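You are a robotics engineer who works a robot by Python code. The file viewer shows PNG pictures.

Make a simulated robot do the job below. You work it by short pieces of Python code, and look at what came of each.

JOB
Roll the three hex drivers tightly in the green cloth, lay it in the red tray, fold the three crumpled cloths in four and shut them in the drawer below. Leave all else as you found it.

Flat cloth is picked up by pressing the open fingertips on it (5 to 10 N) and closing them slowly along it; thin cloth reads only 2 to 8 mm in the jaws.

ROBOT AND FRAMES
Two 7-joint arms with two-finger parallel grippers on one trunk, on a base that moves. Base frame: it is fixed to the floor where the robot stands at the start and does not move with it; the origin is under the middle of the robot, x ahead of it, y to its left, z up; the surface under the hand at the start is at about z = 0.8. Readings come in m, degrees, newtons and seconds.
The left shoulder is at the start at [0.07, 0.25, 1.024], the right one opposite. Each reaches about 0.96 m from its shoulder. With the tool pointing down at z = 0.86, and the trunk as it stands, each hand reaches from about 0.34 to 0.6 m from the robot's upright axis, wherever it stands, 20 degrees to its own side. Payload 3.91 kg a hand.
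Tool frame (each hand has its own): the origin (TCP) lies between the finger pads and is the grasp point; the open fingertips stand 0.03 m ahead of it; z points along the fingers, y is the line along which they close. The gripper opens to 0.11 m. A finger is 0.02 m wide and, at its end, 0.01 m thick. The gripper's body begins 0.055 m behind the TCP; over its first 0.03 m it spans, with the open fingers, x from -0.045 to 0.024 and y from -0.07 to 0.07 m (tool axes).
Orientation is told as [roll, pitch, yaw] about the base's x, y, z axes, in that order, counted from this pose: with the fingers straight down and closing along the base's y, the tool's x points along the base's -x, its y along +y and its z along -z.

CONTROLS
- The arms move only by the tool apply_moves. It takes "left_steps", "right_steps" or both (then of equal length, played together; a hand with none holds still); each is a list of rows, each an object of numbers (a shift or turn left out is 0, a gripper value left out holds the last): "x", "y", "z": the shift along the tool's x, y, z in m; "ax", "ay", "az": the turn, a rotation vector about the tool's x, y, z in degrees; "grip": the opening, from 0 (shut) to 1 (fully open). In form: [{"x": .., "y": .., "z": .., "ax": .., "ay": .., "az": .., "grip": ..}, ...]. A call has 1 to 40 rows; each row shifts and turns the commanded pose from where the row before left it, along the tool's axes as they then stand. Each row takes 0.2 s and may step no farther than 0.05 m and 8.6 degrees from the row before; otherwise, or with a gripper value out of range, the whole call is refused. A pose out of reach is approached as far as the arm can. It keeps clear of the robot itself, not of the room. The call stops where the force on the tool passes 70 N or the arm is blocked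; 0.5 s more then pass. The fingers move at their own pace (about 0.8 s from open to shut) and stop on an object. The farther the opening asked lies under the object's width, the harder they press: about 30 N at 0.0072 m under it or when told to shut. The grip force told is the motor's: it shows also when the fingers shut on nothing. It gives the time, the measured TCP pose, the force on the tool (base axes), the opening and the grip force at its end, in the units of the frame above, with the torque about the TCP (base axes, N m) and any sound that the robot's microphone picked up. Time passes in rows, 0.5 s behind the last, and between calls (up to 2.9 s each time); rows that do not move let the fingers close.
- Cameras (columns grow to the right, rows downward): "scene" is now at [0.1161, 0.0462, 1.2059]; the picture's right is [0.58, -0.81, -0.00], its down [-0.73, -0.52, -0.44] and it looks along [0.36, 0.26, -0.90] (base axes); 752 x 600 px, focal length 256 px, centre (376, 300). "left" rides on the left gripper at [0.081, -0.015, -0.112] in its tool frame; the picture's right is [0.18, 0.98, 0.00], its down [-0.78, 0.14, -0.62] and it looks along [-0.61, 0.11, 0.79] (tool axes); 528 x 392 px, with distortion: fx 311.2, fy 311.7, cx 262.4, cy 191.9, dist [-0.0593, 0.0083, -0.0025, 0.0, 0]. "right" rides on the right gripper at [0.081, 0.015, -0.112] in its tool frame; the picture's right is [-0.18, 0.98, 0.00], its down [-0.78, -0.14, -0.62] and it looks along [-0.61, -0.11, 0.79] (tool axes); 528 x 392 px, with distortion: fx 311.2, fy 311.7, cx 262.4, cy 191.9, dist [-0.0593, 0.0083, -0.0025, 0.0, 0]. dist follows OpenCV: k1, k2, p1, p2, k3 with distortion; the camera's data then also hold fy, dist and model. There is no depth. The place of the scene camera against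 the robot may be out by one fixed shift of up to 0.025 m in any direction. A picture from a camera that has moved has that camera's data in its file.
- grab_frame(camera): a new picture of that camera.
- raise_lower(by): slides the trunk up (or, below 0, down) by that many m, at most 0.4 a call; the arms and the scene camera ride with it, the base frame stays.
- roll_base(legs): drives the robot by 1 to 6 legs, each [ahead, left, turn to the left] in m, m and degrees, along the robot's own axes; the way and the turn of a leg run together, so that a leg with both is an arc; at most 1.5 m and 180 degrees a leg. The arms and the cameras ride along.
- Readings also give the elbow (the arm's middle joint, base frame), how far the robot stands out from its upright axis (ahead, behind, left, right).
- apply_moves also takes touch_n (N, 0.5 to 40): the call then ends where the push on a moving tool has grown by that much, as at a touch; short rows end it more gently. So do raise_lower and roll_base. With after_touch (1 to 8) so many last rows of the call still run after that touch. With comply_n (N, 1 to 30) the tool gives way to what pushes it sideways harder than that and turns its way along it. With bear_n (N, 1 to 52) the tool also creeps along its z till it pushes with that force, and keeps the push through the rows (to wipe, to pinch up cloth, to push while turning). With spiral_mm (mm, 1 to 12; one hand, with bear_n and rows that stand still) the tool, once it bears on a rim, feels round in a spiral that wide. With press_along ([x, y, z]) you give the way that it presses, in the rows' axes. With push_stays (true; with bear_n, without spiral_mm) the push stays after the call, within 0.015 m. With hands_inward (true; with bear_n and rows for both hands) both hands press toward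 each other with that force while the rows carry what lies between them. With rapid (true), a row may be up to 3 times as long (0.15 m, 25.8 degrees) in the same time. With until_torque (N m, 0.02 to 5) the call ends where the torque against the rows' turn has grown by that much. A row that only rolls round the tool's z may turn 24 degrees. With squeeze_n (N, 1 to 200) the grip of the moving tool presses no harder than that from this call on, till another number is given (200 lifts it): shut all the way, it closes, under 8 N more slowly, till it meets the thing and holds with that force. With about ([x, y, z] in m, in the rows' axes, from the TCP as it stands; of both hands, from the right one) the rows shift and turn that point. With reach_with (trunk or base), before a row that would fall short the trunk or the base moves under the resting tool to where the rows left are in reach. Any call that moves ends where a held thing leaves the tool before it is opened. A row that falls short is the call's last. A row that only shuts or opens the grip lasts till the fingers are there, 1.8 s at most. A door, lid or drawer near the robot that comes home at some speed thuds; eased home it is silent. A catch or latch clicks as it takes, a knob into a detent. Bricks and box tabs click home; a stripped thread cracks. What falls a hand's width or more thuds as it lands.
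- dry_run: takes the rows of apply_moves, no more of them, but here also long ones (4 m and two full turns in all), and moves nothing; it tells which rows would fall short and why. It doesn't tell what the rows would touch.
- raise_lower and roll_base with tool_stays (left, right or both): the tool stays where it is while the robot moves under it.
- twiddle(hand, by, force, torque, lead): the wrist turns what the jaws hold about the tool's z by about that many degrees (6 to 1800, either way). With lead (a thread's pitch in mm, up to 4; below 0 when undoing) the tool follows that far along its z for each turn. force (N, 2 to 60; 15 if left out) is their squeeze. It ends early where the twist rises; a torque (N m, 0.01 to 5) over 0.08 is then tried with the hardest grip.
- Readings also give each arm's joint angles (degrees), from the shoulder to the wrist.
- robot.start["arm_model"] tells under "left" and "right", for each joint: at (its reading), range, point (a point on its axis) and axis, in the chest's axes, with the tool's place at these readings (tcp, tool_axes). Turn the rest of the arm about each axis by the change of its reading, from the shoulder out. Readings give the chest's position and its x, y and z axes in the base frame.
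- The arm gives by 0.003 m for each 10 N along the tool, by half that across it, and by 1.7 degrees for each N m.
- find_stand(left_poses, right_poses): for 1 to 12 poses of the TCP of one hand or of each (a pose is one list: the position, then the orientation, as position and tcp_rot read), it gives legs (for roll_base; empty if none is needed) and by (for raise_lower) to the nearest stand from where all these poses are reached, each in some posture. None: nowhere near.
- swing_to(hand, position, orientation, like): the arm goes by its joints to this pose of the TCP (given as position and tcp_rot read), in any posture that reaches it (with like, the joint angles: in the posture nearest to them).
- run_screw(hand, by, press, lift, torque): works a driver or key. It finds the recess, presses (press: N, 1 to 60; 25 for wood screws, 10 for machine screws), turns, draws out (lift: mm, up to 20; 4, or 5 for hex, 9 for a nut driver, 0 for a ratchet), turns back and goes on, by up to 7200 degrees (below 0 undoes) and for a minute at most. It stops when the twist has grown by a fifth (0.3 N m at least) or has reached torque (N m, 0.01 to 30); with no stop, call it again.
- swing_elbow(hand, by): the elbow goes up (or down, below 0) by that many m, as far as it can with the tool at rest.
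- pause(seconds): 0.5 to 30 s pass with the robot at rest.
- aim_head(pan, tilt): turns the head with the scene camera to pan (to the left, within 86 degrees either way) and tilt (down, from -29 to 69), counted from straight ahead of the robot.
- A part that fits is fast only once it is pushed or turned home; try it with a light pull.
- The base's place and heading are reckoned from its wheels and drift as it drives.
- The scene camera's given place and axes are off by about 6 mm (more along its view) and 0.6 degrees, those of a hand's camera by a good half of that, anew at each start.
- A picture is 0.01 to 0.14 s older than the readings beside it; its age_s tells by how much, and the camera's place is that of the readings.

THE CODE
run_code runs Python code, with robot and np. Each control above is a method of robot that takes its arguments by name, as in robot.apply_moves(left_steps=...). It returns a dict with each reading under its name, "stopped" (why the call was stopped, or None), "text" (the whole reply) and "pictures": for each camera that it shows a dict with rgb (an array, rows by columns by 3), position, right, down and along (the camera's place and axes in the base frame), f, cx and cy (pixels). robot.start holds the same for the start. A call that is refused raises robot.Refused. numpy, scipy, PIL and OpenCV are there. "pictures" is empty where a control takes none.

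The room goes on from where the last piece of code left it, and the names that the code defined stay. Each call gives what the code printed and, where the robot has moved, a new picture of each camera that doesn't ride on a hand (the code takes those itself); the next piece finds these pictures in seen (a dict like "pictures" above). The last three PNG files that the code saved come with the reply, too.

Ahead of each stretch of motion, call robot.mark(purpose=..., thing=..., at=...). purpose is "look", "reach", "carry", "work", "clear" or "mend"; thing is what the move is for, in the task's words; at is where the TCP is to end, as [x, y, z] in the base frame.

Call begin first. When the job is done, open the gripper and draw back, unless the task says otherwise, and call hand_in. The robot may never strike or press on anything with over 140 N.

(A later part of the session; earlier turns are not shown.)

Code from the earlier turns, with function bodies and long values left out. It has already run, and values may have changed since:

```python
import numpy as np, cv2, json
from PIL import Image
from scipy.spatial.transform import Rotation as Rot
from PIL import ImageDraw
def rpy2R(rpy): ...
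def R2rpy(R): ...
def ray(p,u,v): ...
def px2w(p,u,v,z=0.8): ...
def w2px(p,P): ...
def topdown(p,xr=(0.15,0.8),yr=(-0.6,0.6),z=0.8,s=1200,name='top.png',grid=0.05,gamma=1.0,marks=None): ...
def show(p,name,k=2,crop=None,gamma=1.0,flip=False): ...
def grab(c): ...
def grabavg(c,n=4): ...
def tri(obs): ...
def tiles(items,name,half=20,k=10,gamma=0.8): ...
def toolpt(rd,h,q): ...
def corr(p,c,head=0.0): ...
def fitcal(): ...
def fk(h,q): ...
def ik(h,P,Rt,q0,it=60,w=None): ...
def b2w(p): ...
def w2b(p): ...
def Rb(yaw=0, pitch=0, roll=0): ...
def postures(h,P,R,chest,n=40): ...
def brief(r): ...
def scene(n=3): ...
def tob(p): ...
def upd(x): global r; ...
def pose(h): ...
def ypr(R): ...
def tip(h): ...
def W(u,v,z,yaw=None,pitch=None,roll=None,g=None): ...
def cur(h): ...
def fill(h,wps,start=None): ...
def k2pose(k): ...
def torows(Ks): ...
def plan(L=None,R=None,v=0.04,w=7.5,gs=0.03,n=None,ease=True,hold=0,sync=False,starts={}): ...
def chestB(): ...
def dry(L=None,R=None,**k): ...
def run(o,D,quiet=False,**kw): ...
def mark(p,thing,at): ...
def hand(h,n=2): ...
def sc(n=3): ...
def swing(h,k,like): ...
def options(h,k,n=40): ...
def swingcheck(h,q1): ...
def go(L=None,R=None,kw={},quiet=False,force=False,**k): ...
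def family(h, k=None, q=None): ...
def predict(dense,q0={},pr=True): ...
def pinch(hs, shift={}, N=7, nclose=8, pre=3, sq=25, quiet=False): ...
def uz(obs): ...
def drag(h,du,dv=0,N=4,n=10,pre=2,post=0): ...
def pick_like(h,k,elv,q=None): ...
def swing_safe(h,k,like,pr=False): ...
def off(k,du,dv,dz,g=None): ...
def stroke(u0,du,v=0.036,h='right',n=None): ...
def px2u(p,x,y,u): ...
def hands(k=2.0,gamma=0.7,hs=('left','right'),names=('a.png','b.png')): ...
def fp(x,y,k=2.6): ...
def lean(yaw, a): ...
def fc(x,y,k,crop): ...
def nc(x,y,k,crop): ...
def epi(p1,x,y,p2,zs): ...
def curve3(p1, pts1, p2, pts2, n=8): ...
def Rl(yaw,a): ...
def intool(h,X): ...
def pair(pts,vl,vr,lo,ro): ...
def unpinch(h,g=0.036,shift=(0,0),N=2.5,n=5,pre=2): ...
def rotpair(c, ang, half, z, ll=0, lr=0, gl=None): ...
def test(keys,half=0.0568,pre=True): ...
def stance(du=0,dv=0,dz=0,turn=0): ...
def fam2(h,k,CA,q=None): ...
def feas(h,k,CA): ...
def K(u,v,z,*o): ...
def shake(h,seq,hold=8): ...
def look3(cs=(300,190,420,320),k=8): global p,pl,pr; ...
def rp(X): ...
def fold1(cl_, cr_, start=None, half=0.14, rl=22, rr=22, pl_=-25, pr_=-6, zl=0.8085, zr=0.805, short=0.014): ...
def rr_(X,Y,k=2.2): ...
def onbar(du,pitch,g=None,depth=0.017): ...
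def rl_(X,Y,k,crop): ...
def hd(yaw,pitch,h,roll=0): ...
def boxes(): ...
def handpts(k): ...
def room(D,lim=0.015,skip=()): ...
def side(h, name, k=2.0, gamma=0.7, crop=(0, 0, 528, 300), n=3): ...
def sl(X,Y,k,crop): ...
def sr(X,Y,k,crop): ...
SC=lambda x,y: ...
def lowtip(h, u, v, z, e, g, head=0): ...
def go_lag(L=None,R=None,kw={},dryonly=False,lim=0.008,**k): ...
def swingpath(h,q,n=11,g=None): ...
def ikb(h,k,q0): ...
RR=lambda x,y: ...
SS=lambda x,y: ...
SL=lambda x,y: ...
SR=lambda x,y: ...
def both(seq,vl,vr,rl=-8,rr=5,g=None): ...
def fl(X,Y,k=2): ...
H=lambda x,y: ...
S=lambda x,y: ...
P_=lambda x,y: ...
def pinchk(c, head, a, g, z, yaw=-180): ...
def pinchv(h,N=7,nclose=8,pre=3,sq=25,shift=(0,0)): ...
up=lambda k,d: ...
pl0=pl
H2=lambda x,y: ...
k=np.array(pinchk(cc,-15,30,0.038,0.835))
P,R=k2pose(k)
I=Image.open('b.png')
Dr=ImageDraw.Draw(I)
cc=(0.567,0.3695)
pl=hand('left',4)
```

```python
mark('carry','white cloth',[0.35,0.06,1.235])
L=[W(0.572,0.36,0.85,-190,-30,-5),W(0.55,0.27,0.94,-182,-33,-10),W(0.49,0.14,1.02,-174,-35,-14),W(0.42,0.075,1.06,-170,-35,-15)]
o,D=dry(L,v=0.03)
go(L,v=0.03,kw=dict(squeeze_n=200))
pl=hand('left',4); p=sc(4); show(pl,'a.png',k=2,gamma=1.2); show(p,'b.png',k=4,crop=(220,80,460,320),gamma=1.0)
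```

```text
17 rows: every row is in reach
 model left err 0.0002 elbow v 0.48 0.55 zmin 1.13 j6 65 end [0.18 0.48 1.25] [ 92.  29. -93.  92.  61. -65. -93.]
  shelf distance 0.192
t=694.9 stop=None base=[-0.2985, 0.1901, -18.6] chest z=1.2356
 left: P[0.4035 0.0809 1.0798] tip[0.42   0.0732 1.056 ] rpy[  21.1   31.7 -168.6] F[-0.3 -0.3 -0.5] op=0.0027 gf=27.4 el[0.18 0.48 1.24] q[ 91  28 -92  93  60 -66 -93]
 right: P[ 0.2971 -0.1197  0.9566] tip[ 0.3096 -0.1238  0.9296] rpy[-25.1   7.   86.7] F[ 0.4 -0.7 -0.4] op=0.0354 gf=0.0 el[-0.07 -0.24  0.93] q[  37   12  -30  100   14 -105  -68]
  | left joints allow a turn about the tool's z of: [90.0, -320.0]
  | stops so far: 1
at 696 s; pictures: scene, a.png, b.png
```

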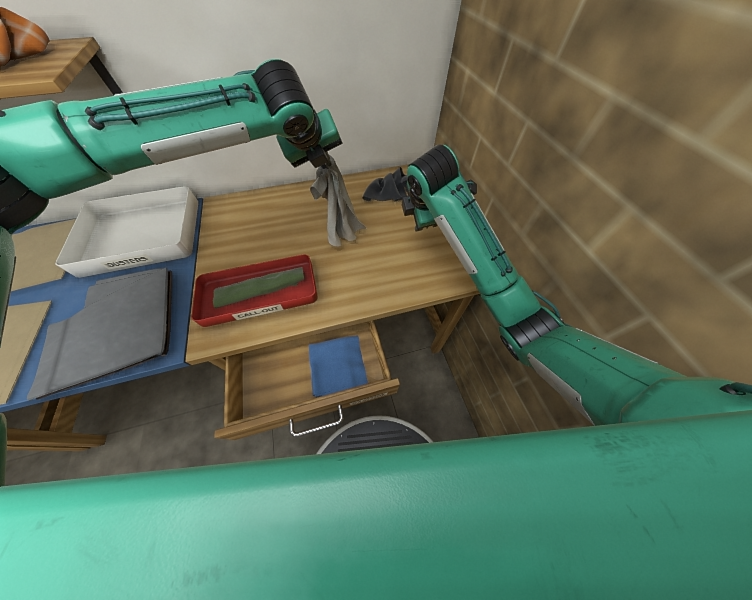

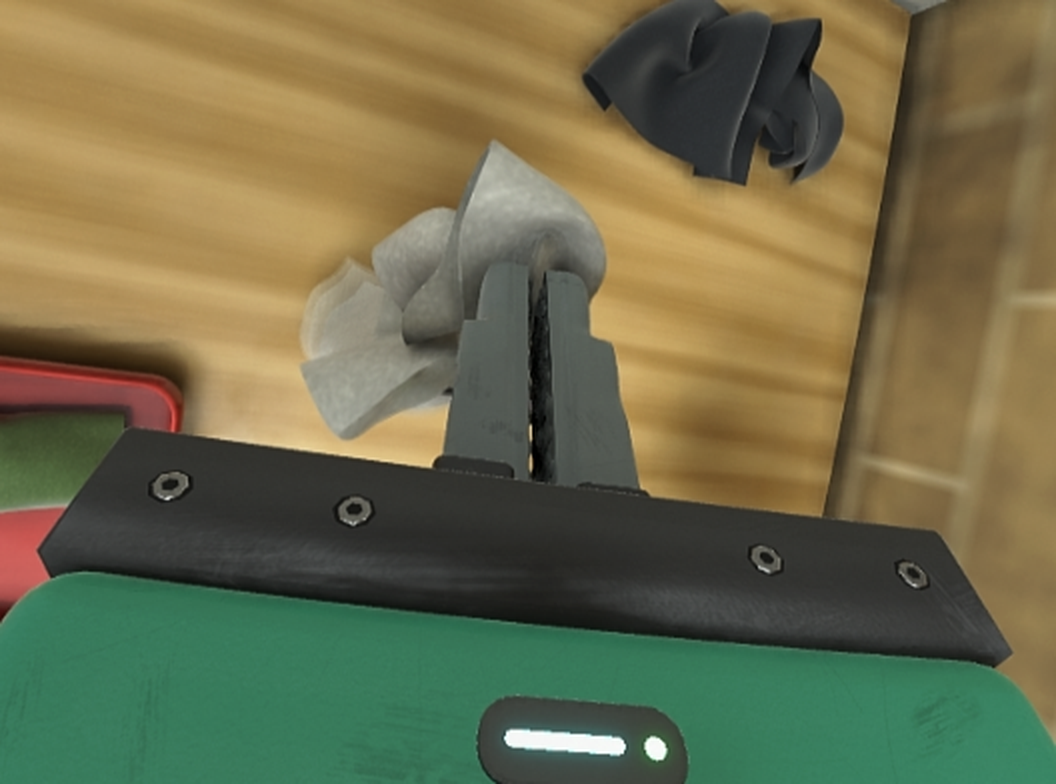

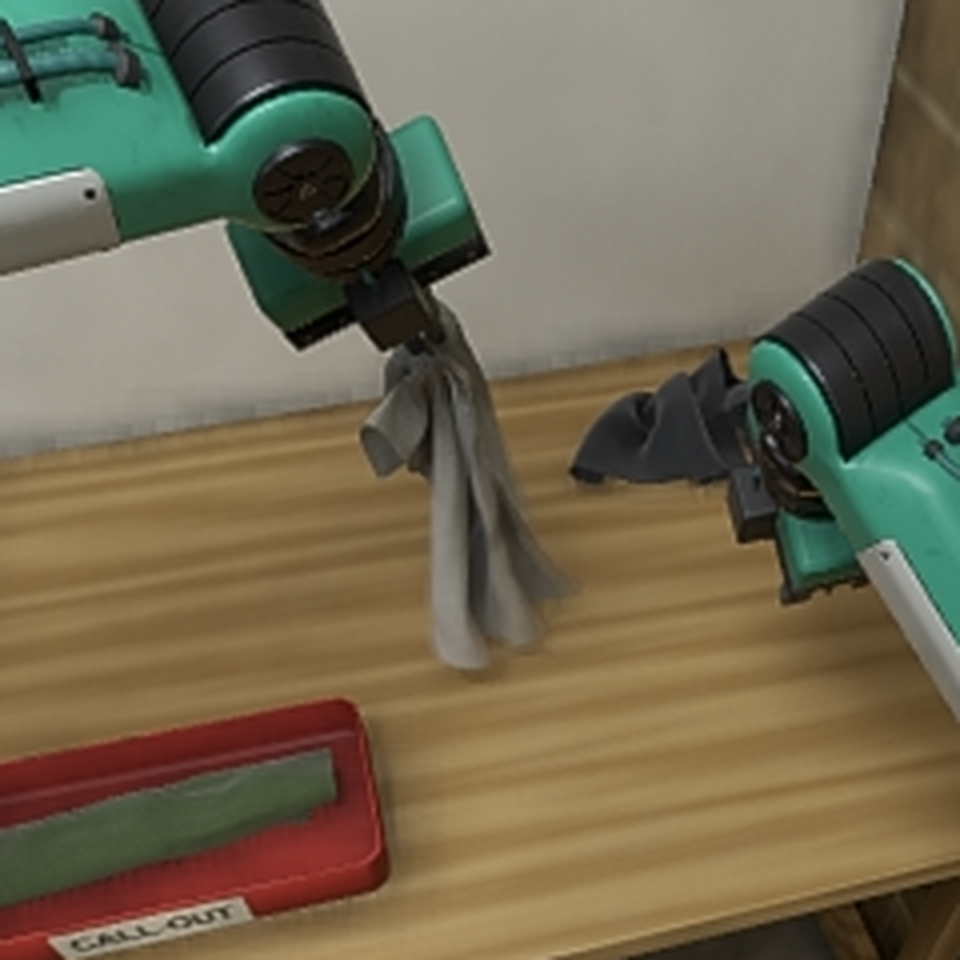

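```python
x=upd(robot.raise_lower(by=0.15)); brief(x)
L=[W(0.35,0.06,1.21,-168,-35,-15)]
R=[W(0.26,-0.10,1.03,60,-42,-6,0.036),W(0.20,-0.05,0.97,25,-60,-3,0.036),W(0.19,0.0,0.95,0,-72,0,0.036)]
o,D=dry(L,R,v=0.03); room(D,0.03)
```

```text
t=700.4 stop=None base=[-0.2985, 0.1901, -18.6] chest z=1.3849
 left: P[0.4039 0.0809 1.229 ] tip[0.4204 0.0733 1.2052] rpy[  21.    31.7 -168.7] F[ 0.1 -0.7 -0.3] op=0.0027 gf=27.4 el[0.18 0.48 1.39] q[ 92  28 -93  93  60 -65 -93]
 right: P[ 0.298  -0.1196  1.1054] tip[ 0.3105 -0.1237  1.0784] rpy[-25.    7.   86.7] F[ 0.3 -0.8 -0.7] op=0.0354 gf=0.1 el[-0.07 -0.23  1.08] q[  37   12  -30  100   14 -105  -68]
  | stops so far: 1
16 rows: every row is in reach
 model left err 0.0 elbow v 0.48 0.48 zmin 1.39 j6 71 end [0.18 0.48 1.4 ] [ 92.  29. -93. 104.  57. -71. -81.]
 model right err 0.0002 elbow v -0.23 -0.02 zmin 0.98 j6 105 end [-0.39 -0.02  1.01] [-19. -11. -17. 110. -20. -23.   4.]
  shelf distance 0.363
  left {}
  right {}
  hands apart 0.093 0
at 701 s; pictures: scene
```

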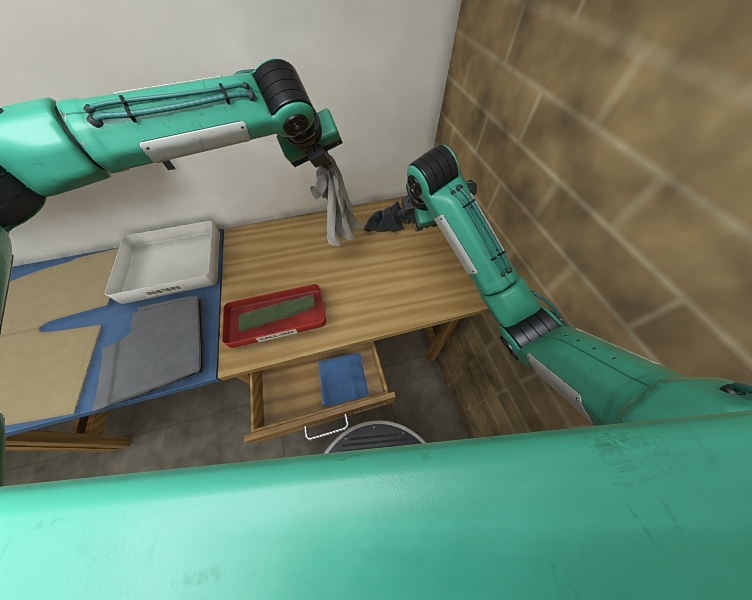

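```python
mark('reach','white cloth: second corner',[0.18,-0.01,0.97])
R=[W(0.265,-0.105,1.03,60,-42,-6,0.036),W(0.215,-0.06,0.98,25,-60,-3,0.036),W(0.205,-0.015,0.96,*hd(0,-70,8),0.036)]
go(L,R,v=0.03,hold=3)
pl=hand('left',3); pr=hand('right',3); p=sc(4)
show(pr,'a.png',k=2,gamma=0.8,flip=True); show(p,'b.png',k=5,crop=(250,120,420,320),gamma=0.9); show(pl,'c.png',k=2,gamma=1.0)
```

```text
t=705.0 stop=None base=[-0.2985, 0.1901, -18.6] chest z=1.3848
 left: P[0.3331 0.0682 1.2342] tip[0.3497 0.0606 1.2104] rpy[  22.    31.2 -166.7] F[-0.  -0.4 -0.3] op=0.0027 gf=26.7 el[0.17 0.48 1.4 ] q[ 92  29 -92 104  57 -71 -81]
 right: P[ 0.1771 -0.0194  0.9715] tip[ 0.205  -0.0155  0.9612] rpy[ -0.1 -69.9   8.1] F[ 0.1 -2.2 -0.7] op=0.0354 gf=0.1 el[-0.37 -0.09  0.99] q[-13  -1 -19 112  -3 -30  -2]
  | left joints allow a turn about the tool's z of: [110.0, -310.0]
  | right joints allow a turn about the tool's z of: [30.0, -310.0]
  | stops so far: 1
at 705 s; pictures: scene, a.png, b.png, c.png
```

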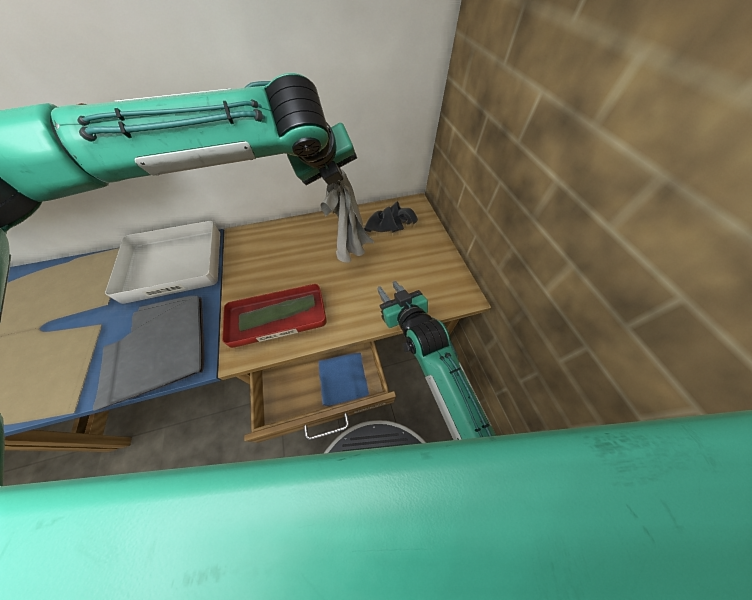

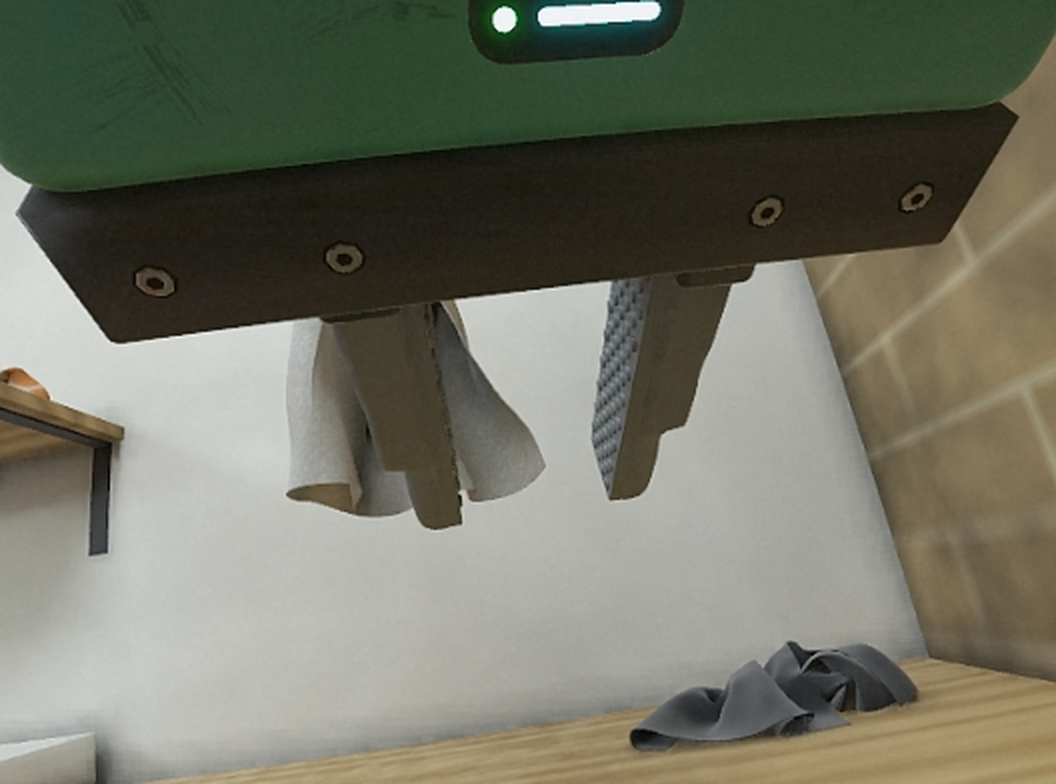

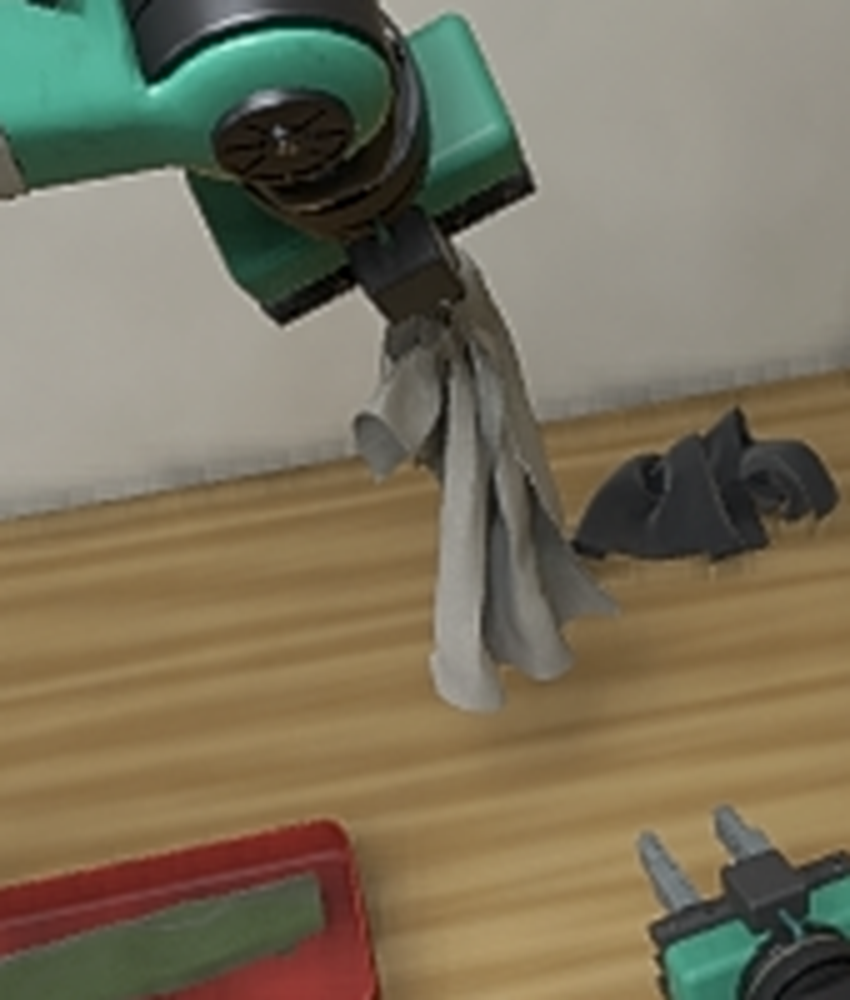

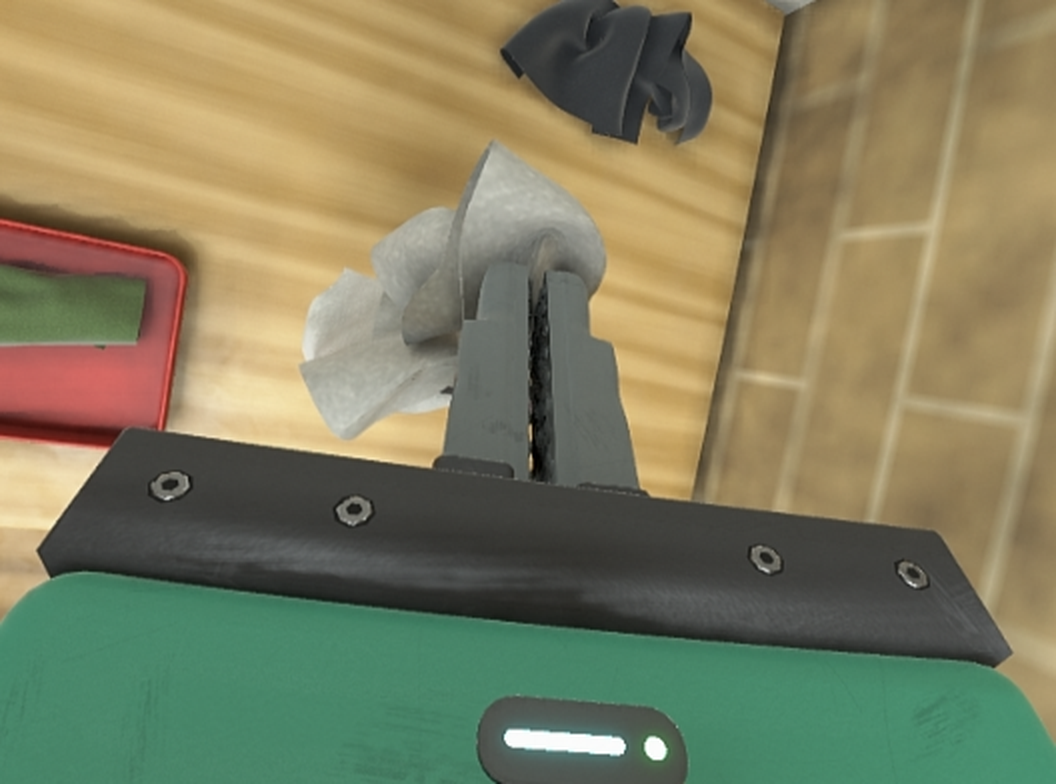

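```python
p=sc(16); pl=hand('left',6); pr=hand('right',6)
show(p,'a.png',k=10,crop=(305,165,385,270),gamma=0.8); show(pl,'b.png',k=5,crop=(135,55,325,240),gamma=1.0); show(pr,'c.png',k=5,crop=(235,110,405,260),gamma=0.7,flip=True)
```

```text
at 705 s; pictures: a.png, b.png, c.png
```

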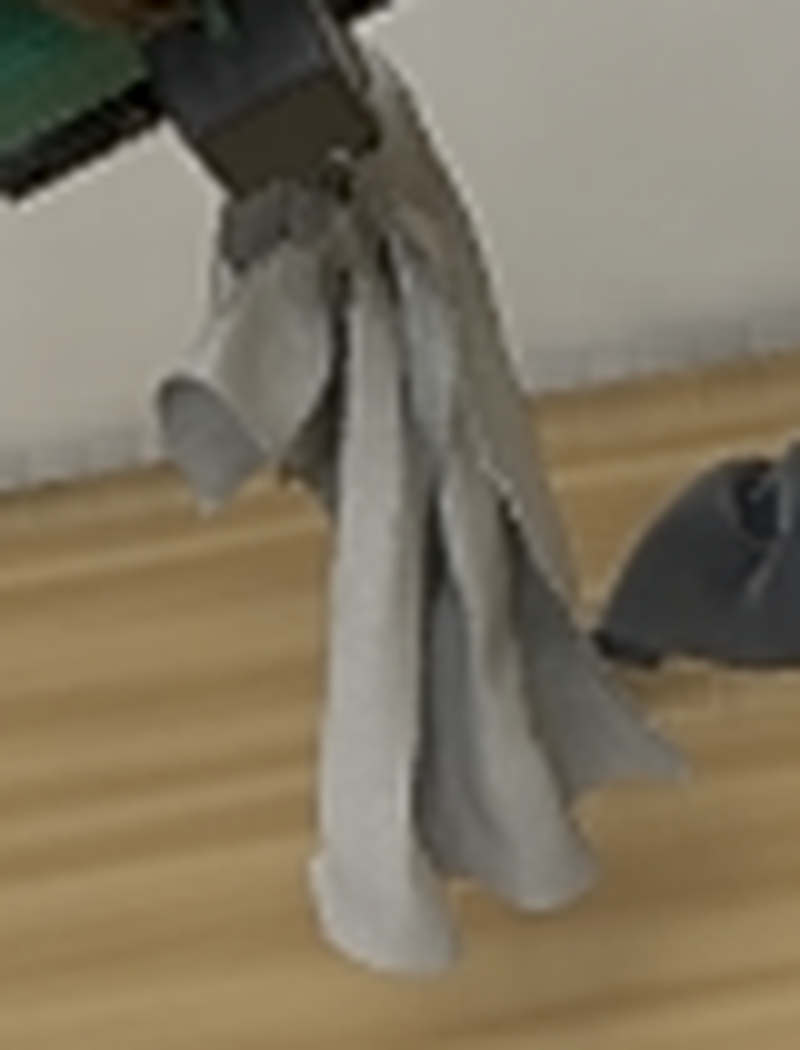

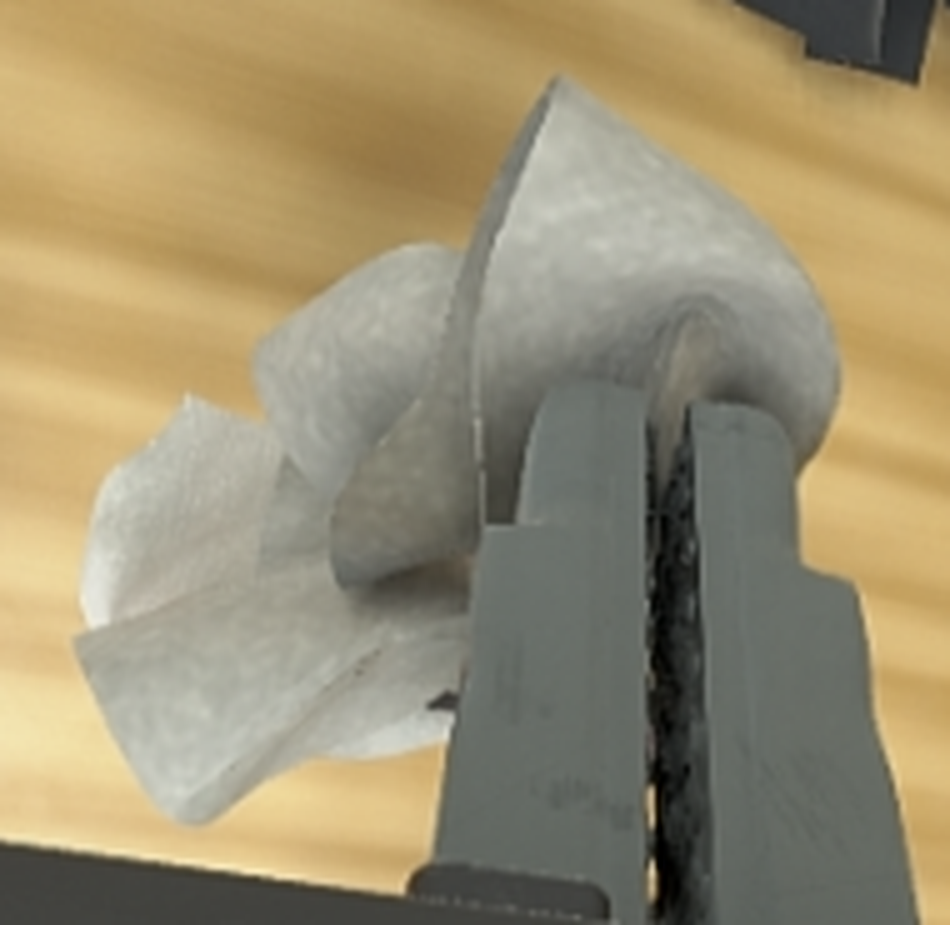

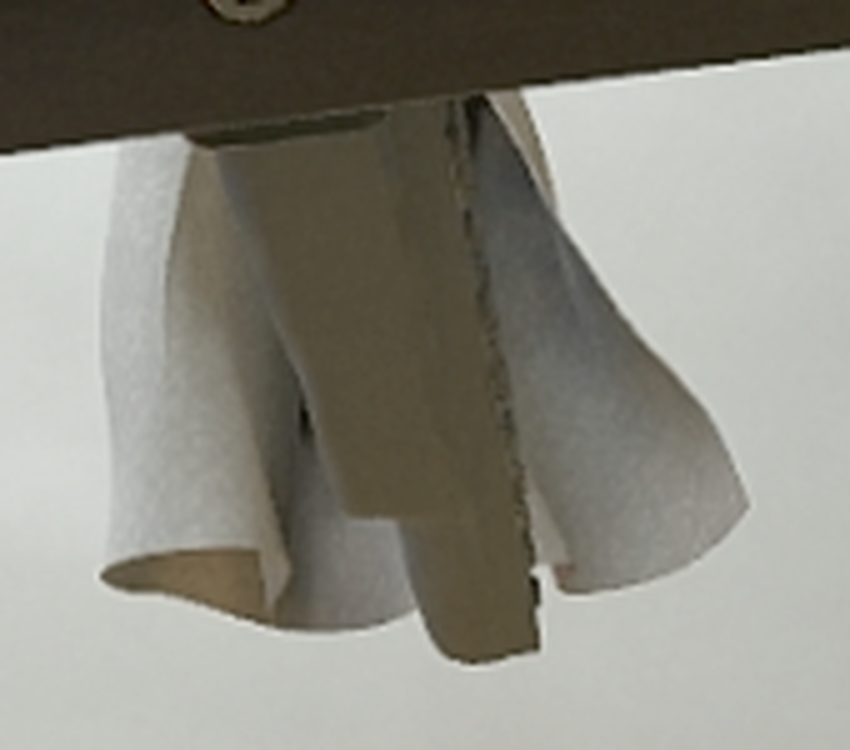

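```python
A_=lambda x,y:(305+x/10-0.45,165+y/10-0.45); C_=lambda x,y:(405-x/5-0.5+0.1,260-y/5-0.5+0.1)
X,e=tri([(p,*A_(690,775)),(pr,*C_(748,510))]); print('K1',X.round(4),e,np.linalg.norm(X-tip('left')))
X2,e=tri([(p,*A_(312,865)),(pr,*C_(101,577))]); print('left low',X2.round(4),e,np.linalg.norm(X2-tip('left')))
X3,e=tri([(p,*A_(452,962)),(pr,*C_(275,615))]); print('K2',X3.round(4),e,np.linalg.norm(X3-tip('left')))
print('upper edge');print(curve3(pr,[C_(748,510),C_(710,415),C_(640,335),C_(560,225),C_(495,105)],p,[A_(690,775),A_(640,705),A_(585,640),A_(530,550),A_(480,460),A_(450,320)],6).round(3))
print('lower edge');print(curve3(pr,[C_(748,510),C_(700,560),C_(630,588),C_(565,595)],p,[A_(690,775),A_(630,778),A_(575,800),A_(540,830)],5).round(3))
```

```text
K1 [ 0.3452 -0.0183  0.9926] [array([-0.7,  0.3]), array([-2.2,  0.9])] 0.23166769088630695
left low [0.329  0.1012 1.0005] [array([-1.9,  1.6]), array([-7.1,  3.3])] 0.21475078377452408
K2 [0.3031 0.0641 0.9812] [array([-0.6,  0.4]), array([-2.2,  1. ])] 0.23388514919286926
upper edge
[[ 0.363 -0.016  0.996  0.035]
 [ 0.345 -0.012  1.011  0.032]
 [ 0.349 -0.002  1.03   0.047]
 [ 0.347  0.007  1.048  0.034]
 [ 0.347  0.015  1.068  0.015]
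 [ 0.39   0.029  1.113  0.005]]
lower edge
[[ 0.347 -0.016  0.992  0.025]
 [ 0.354 -0.007  0.987  0.008]
 [ 0.355  0.003  0.984  0.016]
 [ 0.354  0.013  0.983  0.006]
 [ 0.348  0.023  0.982  0.044]]
at 705 s; pictures: none, as the robot has not moved
```

```python
def rotz(k,a,pos=None):
    R=Rot.from_euler('z',a,degrees=True).as_matrix()@Rb(*k[3:6]); y=np.array(ypr(R)); y[0]+=360*np.round((k[3]+a-y[0])/360)
    return W(*(k[:3] if pos is None else pos),*y)
kl=cur('left')
for tot,pos in ((-75,(0.35,0.04,1.21)),(-60,(0.35,0.04,1.21))):
    L=[rotz(kl,tot*f,kl[:3]+f*(np.array(pos)-kl[:3])) for f in (0.33,0.66,1)]
    o,D=dry(L,v=0.03,w=5)
for hdg in (10,20,30):
    k=W(0.29,0.03,0.99,*hd(0,-72,hdg),0.036); o,D=dry(None,[k],v=0.03)
```

```text
21 rows: left hand would fall short: row 18, 19 (row 18: joint 7 at its end (1 is at the shoulder); short by 0.001 m and 3.0 degrees; another posture of the arm reaches the last pose; with reach_with the robot looks for a place from which the rows are in reach)
 model left err 0.0872 elbow v 0.48 0.52 zmin 1.28 j6 74 end [0.15 0.51 1.28] [  71.   32.  -63.   88.   89.  -74. -171.]
  shelf distance 0.319
17 rows: every row is in reach
 model left err 0.0002 elbow v 0.48 0.52 zmin 1.37 j6 71 end [0.17 0.5  1.37] [  86.   32.  -85.   88.  100.  -58. -170.]
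  shelf distance 0.341
5 rows: every row is in reach
 model right err 0.0 elbow v -0.09 -0.06 zmin 0.99 j6 32 end [-0.28 -0.06  0.99] [ -1.  -7. -21. 102.  -4. -32.  -3.]
5 rows: every row is in reach
 model right err 0.0 elbow v -0.15 -0.09 zmin 0.98 j6 32 end [-0.25 -0.15  0.99] [  5.   5. -27. 102.  11. -32.  -4.]
5 rows: every row is in reach
 model right err 0.0 elbow v -0.23 -0.09 zmin 0.99 j6 32 end [-0.22 -0.23  1.01] [ 12.  16. -35. 100.  27. -29.  -7.]
at 705 s; pictures: scene
```

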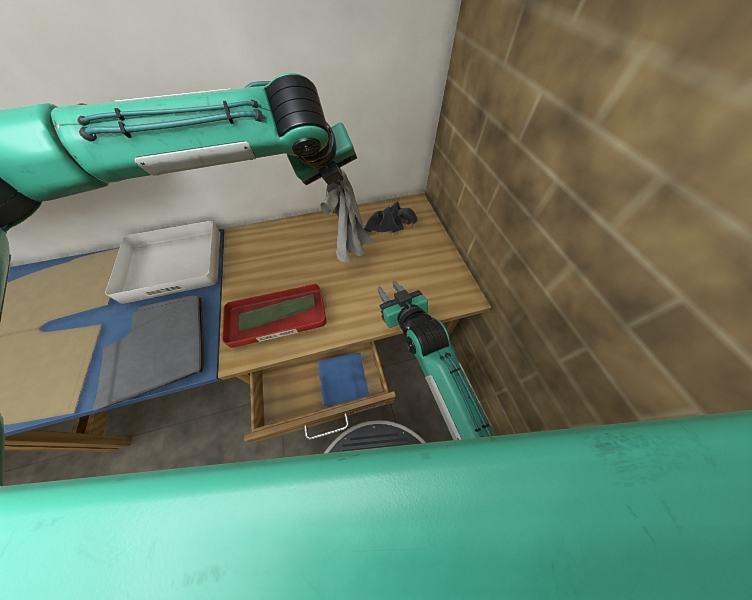

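```python
pos=(0.35,0.065,1.21); L=[rotz(kl,-52*f,kl[:3]+f*(np.array(pos)-kl[:3])) for f in (0.33,0.66,1)]
R=[W(0.232,-0.006,1.005,*hd(0,-72,24),0.036)]
go(L,R,v=0.03,w=4.5,hold=4)
pr=hand('right',6); p=sc(12)
show(pr,'a.png',k=3,crop=(110,40,430,300),gamma=0.7,flip=True); show(p,'b.png',k=8,crop=(300,170,420,310),gamma=0.8)
```

```text
t=709.3 stop=None base=[-0.2985, 0.1901, -18.6] chest z=1.3846
 left: P[0.3454 0.0833 1.2336] tip[0.3497 0.0653 1.21  ] rpy[ 22.6  31.4 141.8] F[-0.1 -0.1 -0.3] op=0.0027 gf=27.5 el[0.16 0.53 1.38] q[  88   36  -87   94   95  -54 -159]
 right: P[ 0.2056 -0.0174  1.0141] tip[ 0.2317 -0.0057  1.0049] rpy[  0.  -72.2  24.1] F[ 0.  -2.4 -0.9] op=0.0354 gf=0.0 el[-0.3  -0.22  1.  ] q[  0  17 -27 113  19 -32  -4]
  | left joints allow a turn about the tool's z of: [10.0, -360.0]
  | right joints allow a turn about the tool's z of: [80.0, -310.0]
  | stops so far: 1
at 710 s; pictures: scene, a.png, b.png
```

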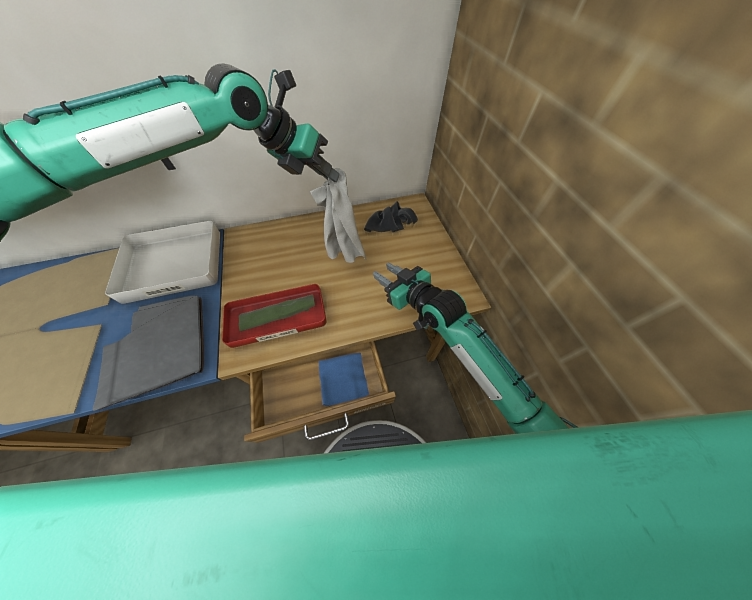

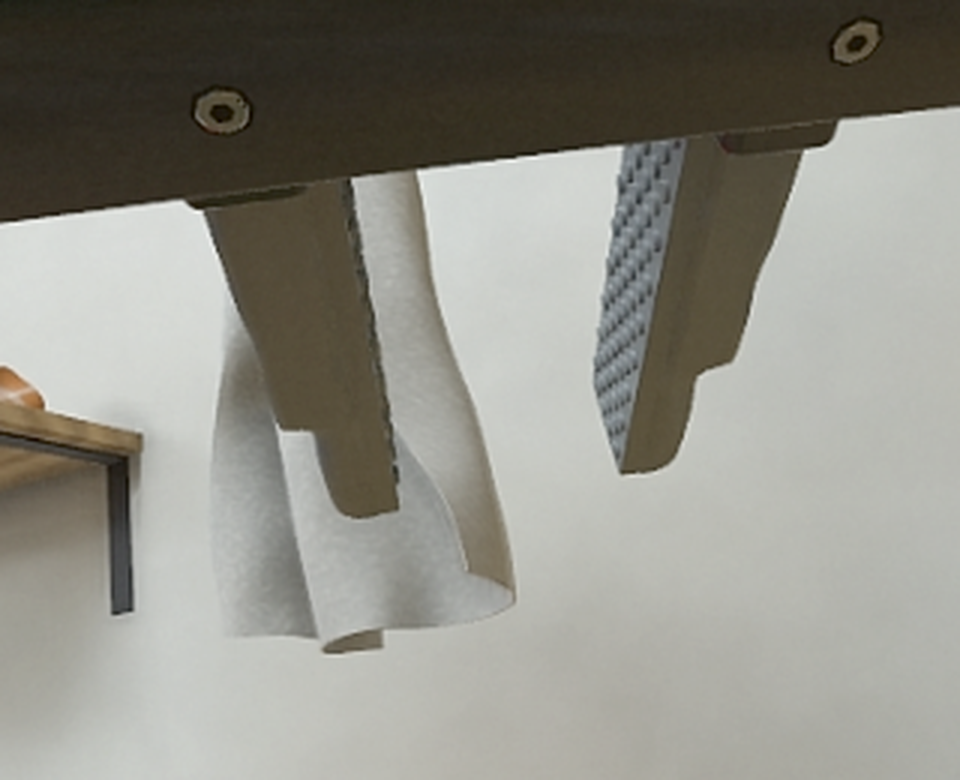

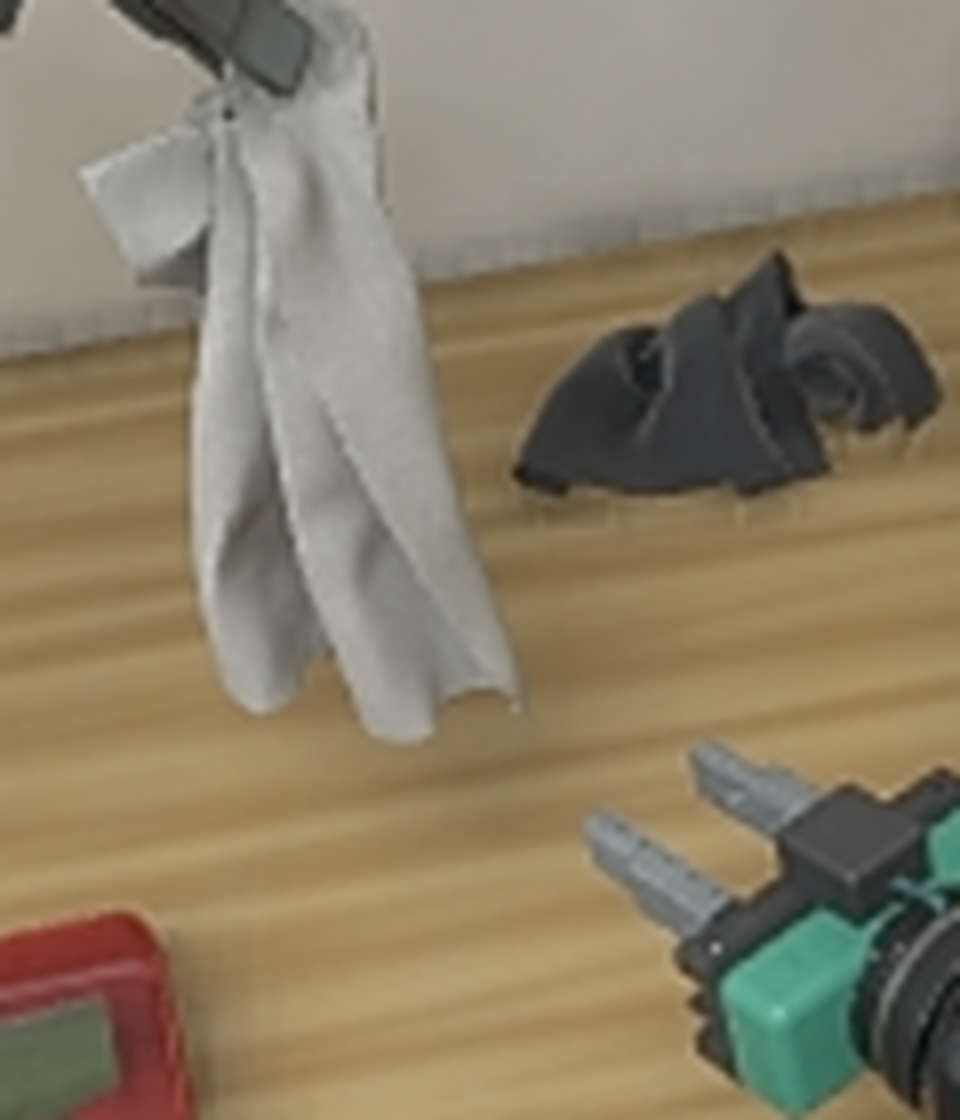

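```python
A_=lambda x,y:(300+x/8-0.44,170+y/8-0.44); C_=lambda x,y:(430-x/3-0.5+0.17,300-y/3-0.5+0.17)
P,R=pose('right'); T=lambda X:((np.array(X)[...,:3]-P)@R).round(4)
X,e=tri([(p,*A_(520,714)),(pr,*C_(467,570))]); print('K1',X.round(4),e,T(X))
E=curve3(pr,[C_(467,570),C_(455,525),C_(430,475),C_(400,432)],p,[A_(520,714),A_(480,655),A_(435,600),A_(385,520),A_(335,420),A_(320,395)],5); print(E.round(3)); print(T(E))
E=curve3(pr,[C_(467,570),C_(495,581),C_(514,596)],p,[A_(520,714),A_(518,698),A_(500,688),A_(470,690),A_(440,700)],4); print(E.round(3)); print(T(E))
E=curve3(pr,[C_(514,598),C_(490,617),C_(440,627),C_(380,628),C_(340,637),C_(322,648)],p,[A_(500,688),A_(470,690),A_(440,700),A_(432,735),A_(400,743),A_(368,735)],6); print(E.round(3)); print(T(E))
```

```text
K1 [0.2872 0.0247 0.9932] [array([-0.9,  0.8]), array([-4. ,  2.9])] [-0.0081  0.0051  0.0937]
[[0.287 0.025 0.993 2.818]
 [0.282 0.025 1.001 1.705]
 [0.276 0.026 1.008 1.173]
 [0.27  0.027 1.016 0.98 ]
 [0.264 0.028 1.022 1.136]]
[[-0.0081  0.0051  0.0937]
 [-0.0139  0.0075  0.0866]
 [-0.0195  0.0106  0.0795]
 [-0.0248  0.014   0.0726]
 [-0.0299  0.0177  0.0659]]
[[0.305 0.035 0.994 0.023]
 [0.306 0.031 0.991 0.026]
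 [0.308 0.028 0.989 0.023]
 [0.31  0.026 0.985 0.001]]
[[-0.0147  0.0075  0.1128]
 [-0.0124  0.0035  0.1132]
 [-0.01   -0.0001  0.1143]
 [-0.0073 -0.0033  0.1166]]
[[0.311 0.026 0.985 0.038]
 [0.315 0.038 0.982 0.023]
 [0.31  0.047 0.981 0.037]
 [0.298 0.053 0.983 0.03 ]
 [0.297 0.063 0.983 0.02 ]
 [0.302 0.076 0.982 1.605]]
[[-0.0071 -0.0032  0.1173]
 [-0.0065  0.0058  0.1262]
 [-0.0061  0.0164  0.1258]
 [-0.0044  0.0264  0.1169]
 [-0.0061  0.0367  0.1199]
 [-0.0085  0.0458  0.1301]]
at 710 s; pictures: none, as the robot has not moved
```

```python
def tmove(h,d,g=None):
    k=cur(h); R=k2pose(k)[1]; X=k[:3]+R@np.array(d); return W(*X,*k[3:6],g)
R_=[tmove('right',(-0.017,0.004,0.045)),tmove('right',(-0.018,0.004,0.079))]
mark('reach','white cloth: corner',list(np.array(R_[-1][:3])-0.03*R[:,2]))
go(None,R_,v=0.014,hold=1)
pr=hand('right',6); p=sc(12)
show(pr,'a.png',k=3,crop=(110,40,430,300),gamma=0.7,flip=True); show(p,'b.png',k=8,crop=(300,170,420,310),gamma=0.8)
```

```text
t=712.2 stop=None base=[-0.2985, 0.1901, -18.6] chest z=1.3846
 left: P[0.3455 0.0837 1.2337] tip[0.3497 0.0657 1.2101] rpy[ 22.6  31.5 141.8] F[-0.3 -0.1 -0.2] op=0.0027 gf=27.0 el[0.16 0.53 1.38] q[  88   36  -87   94   95  -54 -158]
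 right: P[0.2774 0.0183 1.0072] tip[0.3035 0.0299 0.998 ] rpy[ -0.2 -72.1  24.3] F[ 0.  -2.3 -0.8] op=0.0354 gf=0.0 el[-0.23 -0.19  1.  ] q[  9  10 -30 101  18 -32  -5]
  | right joints allow a turn about the tool's z of: [60.0, -310.0]
  | stops so far: 1
at 712 s; pictures: scene, a.png, b.png
```

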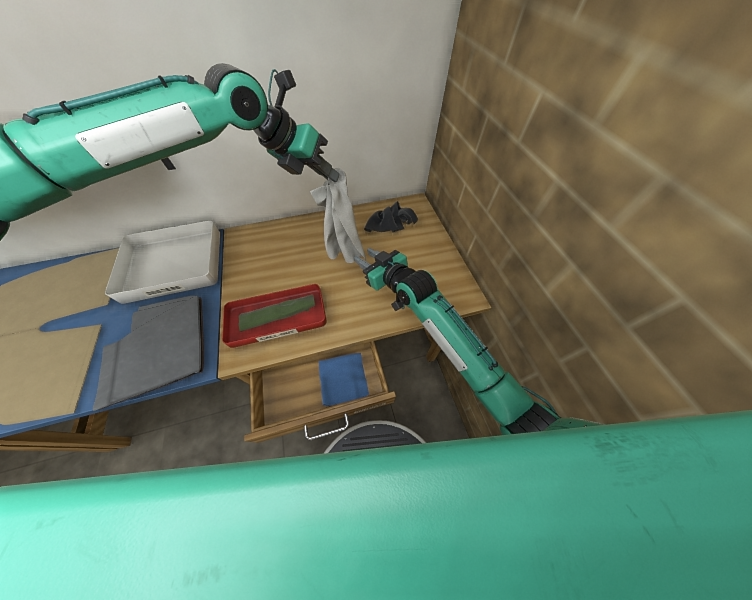

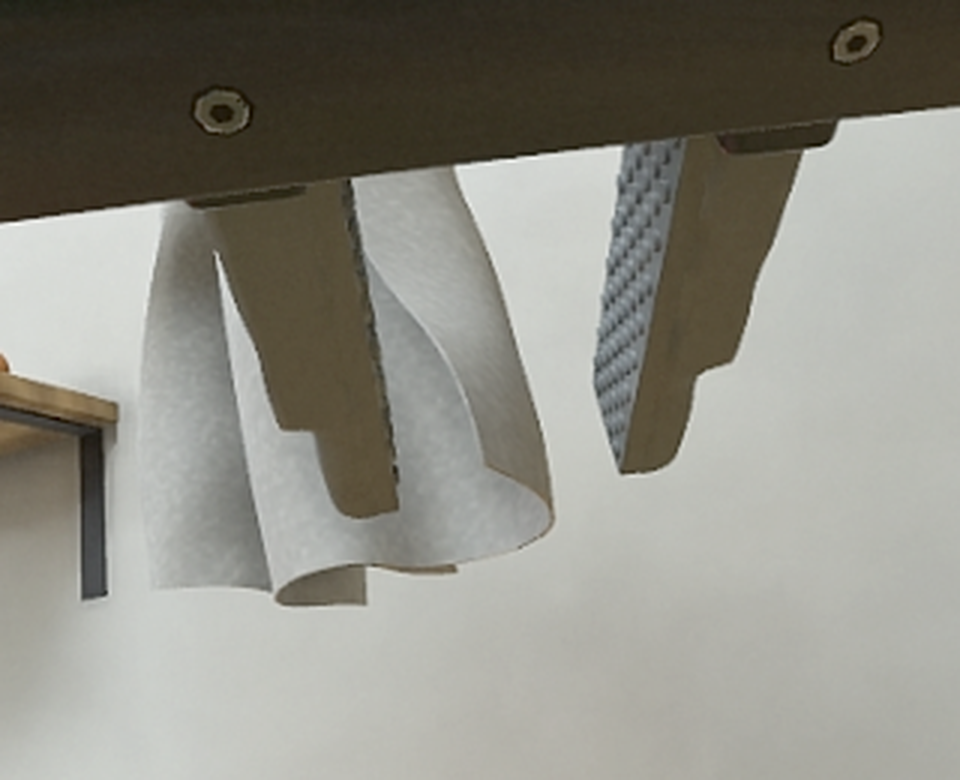

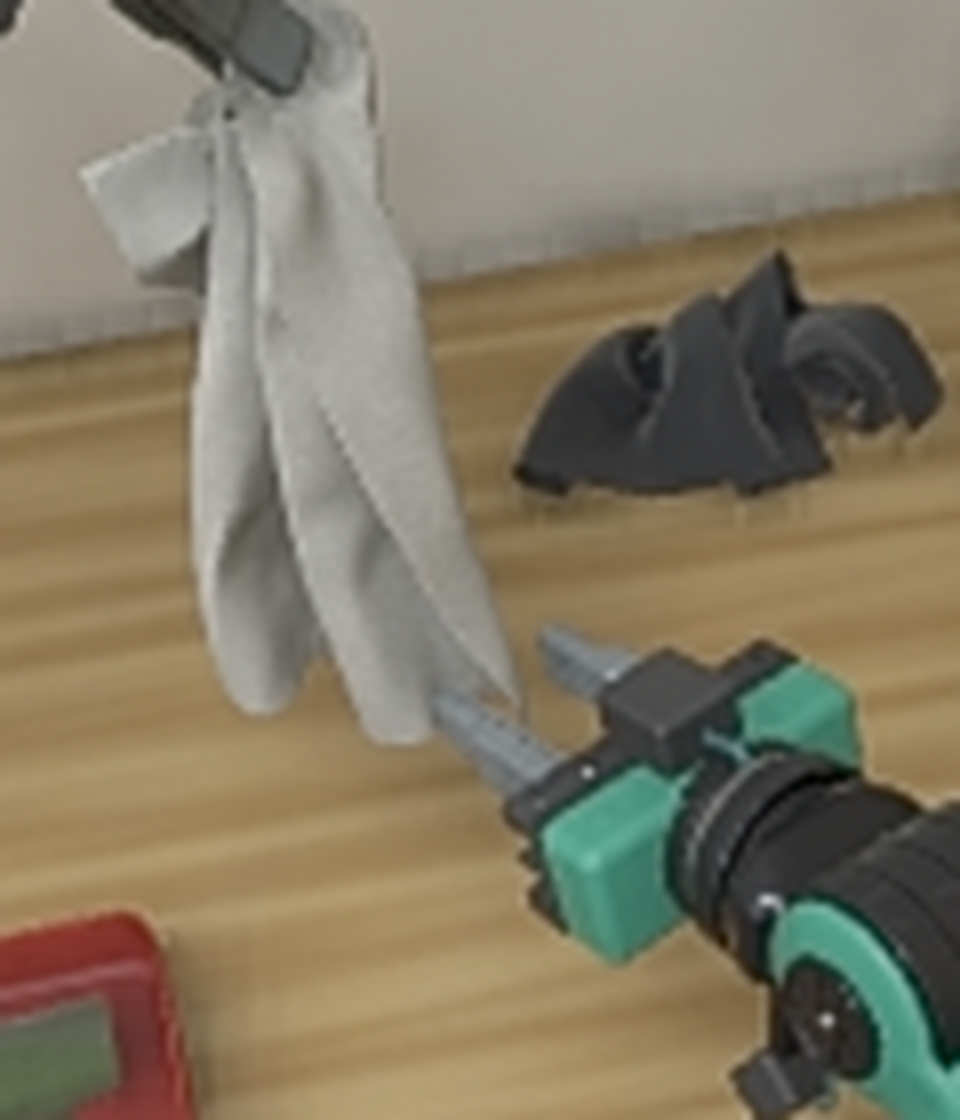

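```python
P1,R1=pose('right'); pr0=dict(pr); pr0['position']=list(np.array(pr['position'])-(P1-P))
for a,b in (((467,570),(487,464)),((514,598),(554,518)),((322,648),(275,598))):
    X,e=tri([(pr0,*C_(*a)),(pr,*C_(*b))]); print(X.round(4),e,intool('right',X).round(4))
X,e=tri([(p,*A_(520,714)),(pr,*C_(487,464))]); print(X.round(4),e,intool('right',X).round(4))
```

```text
[0.2793 0.0252 0.9912] [array([0.5, 0.1]), array([-0.7, -0.1])] [ 0.0138  0.0056 -0.0208]
[0.3048 0.0242 0.9848] [array([0.3, 0.2]), array([-0.4, -0.2])] [ 0.0129 -0.0057  0.0029]
[0.2968 0.0752 0.981 ] [array([ 0.4, -0.4]), array([-0.6,  0.6])] [0.0123 0.0441 0.017 ]
[0.2871 0.0251 0.9941] [array([-0.9,  0.7]), array([-5.9,  3.8])] [ 0.0089  0.0023 -0.0149]
at 712 s; pictures: none, as the robot has not moved
```

```python
go(None,[tmove('right',(0.003,0.001,-0.001),0.0)],gs=0.009,hold=3)
pr=hand('right',6); p=sc(12)
show(pr,'a.png',k=3,crop=(110,40,430,300),gamma=0.7,flip=True); show(p,'b.png',k=8,crop=(300,170,420,310),gamma=0.8)
```

```text
t=720.0 stop=None base=[-0.2985, 0.1901, -18.6] chest z=1.3846
 left: P[0.3454 0.0836 1.2337] tip[0.3496 0.0656 1.2101] rpy[ 22.6  31.5 141.8] F[-0.2 -0.2 -0.3] op=0.003 gf=27.2 el[0.16 0.53 1.38] q[  88   36  -87   94   95  -54 -158]
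 right: P[0.2747 0.0188 1.0037] tip[0.3008 0.0305 0.9946] rpy[  0.2 -72.4  23.9] F[ 0.1 -2.3 -0.9] op=0.0018 gf=30.1 el[-0.23 -0.19  1.  ] q[  9  10 -30 101  18 -31  -5]
  | right joints allow a turn about the tool's z of: [60.0, -310.0]
  | stops so far: 1
at 720 s; pictures: scene, a.png, b.png
```

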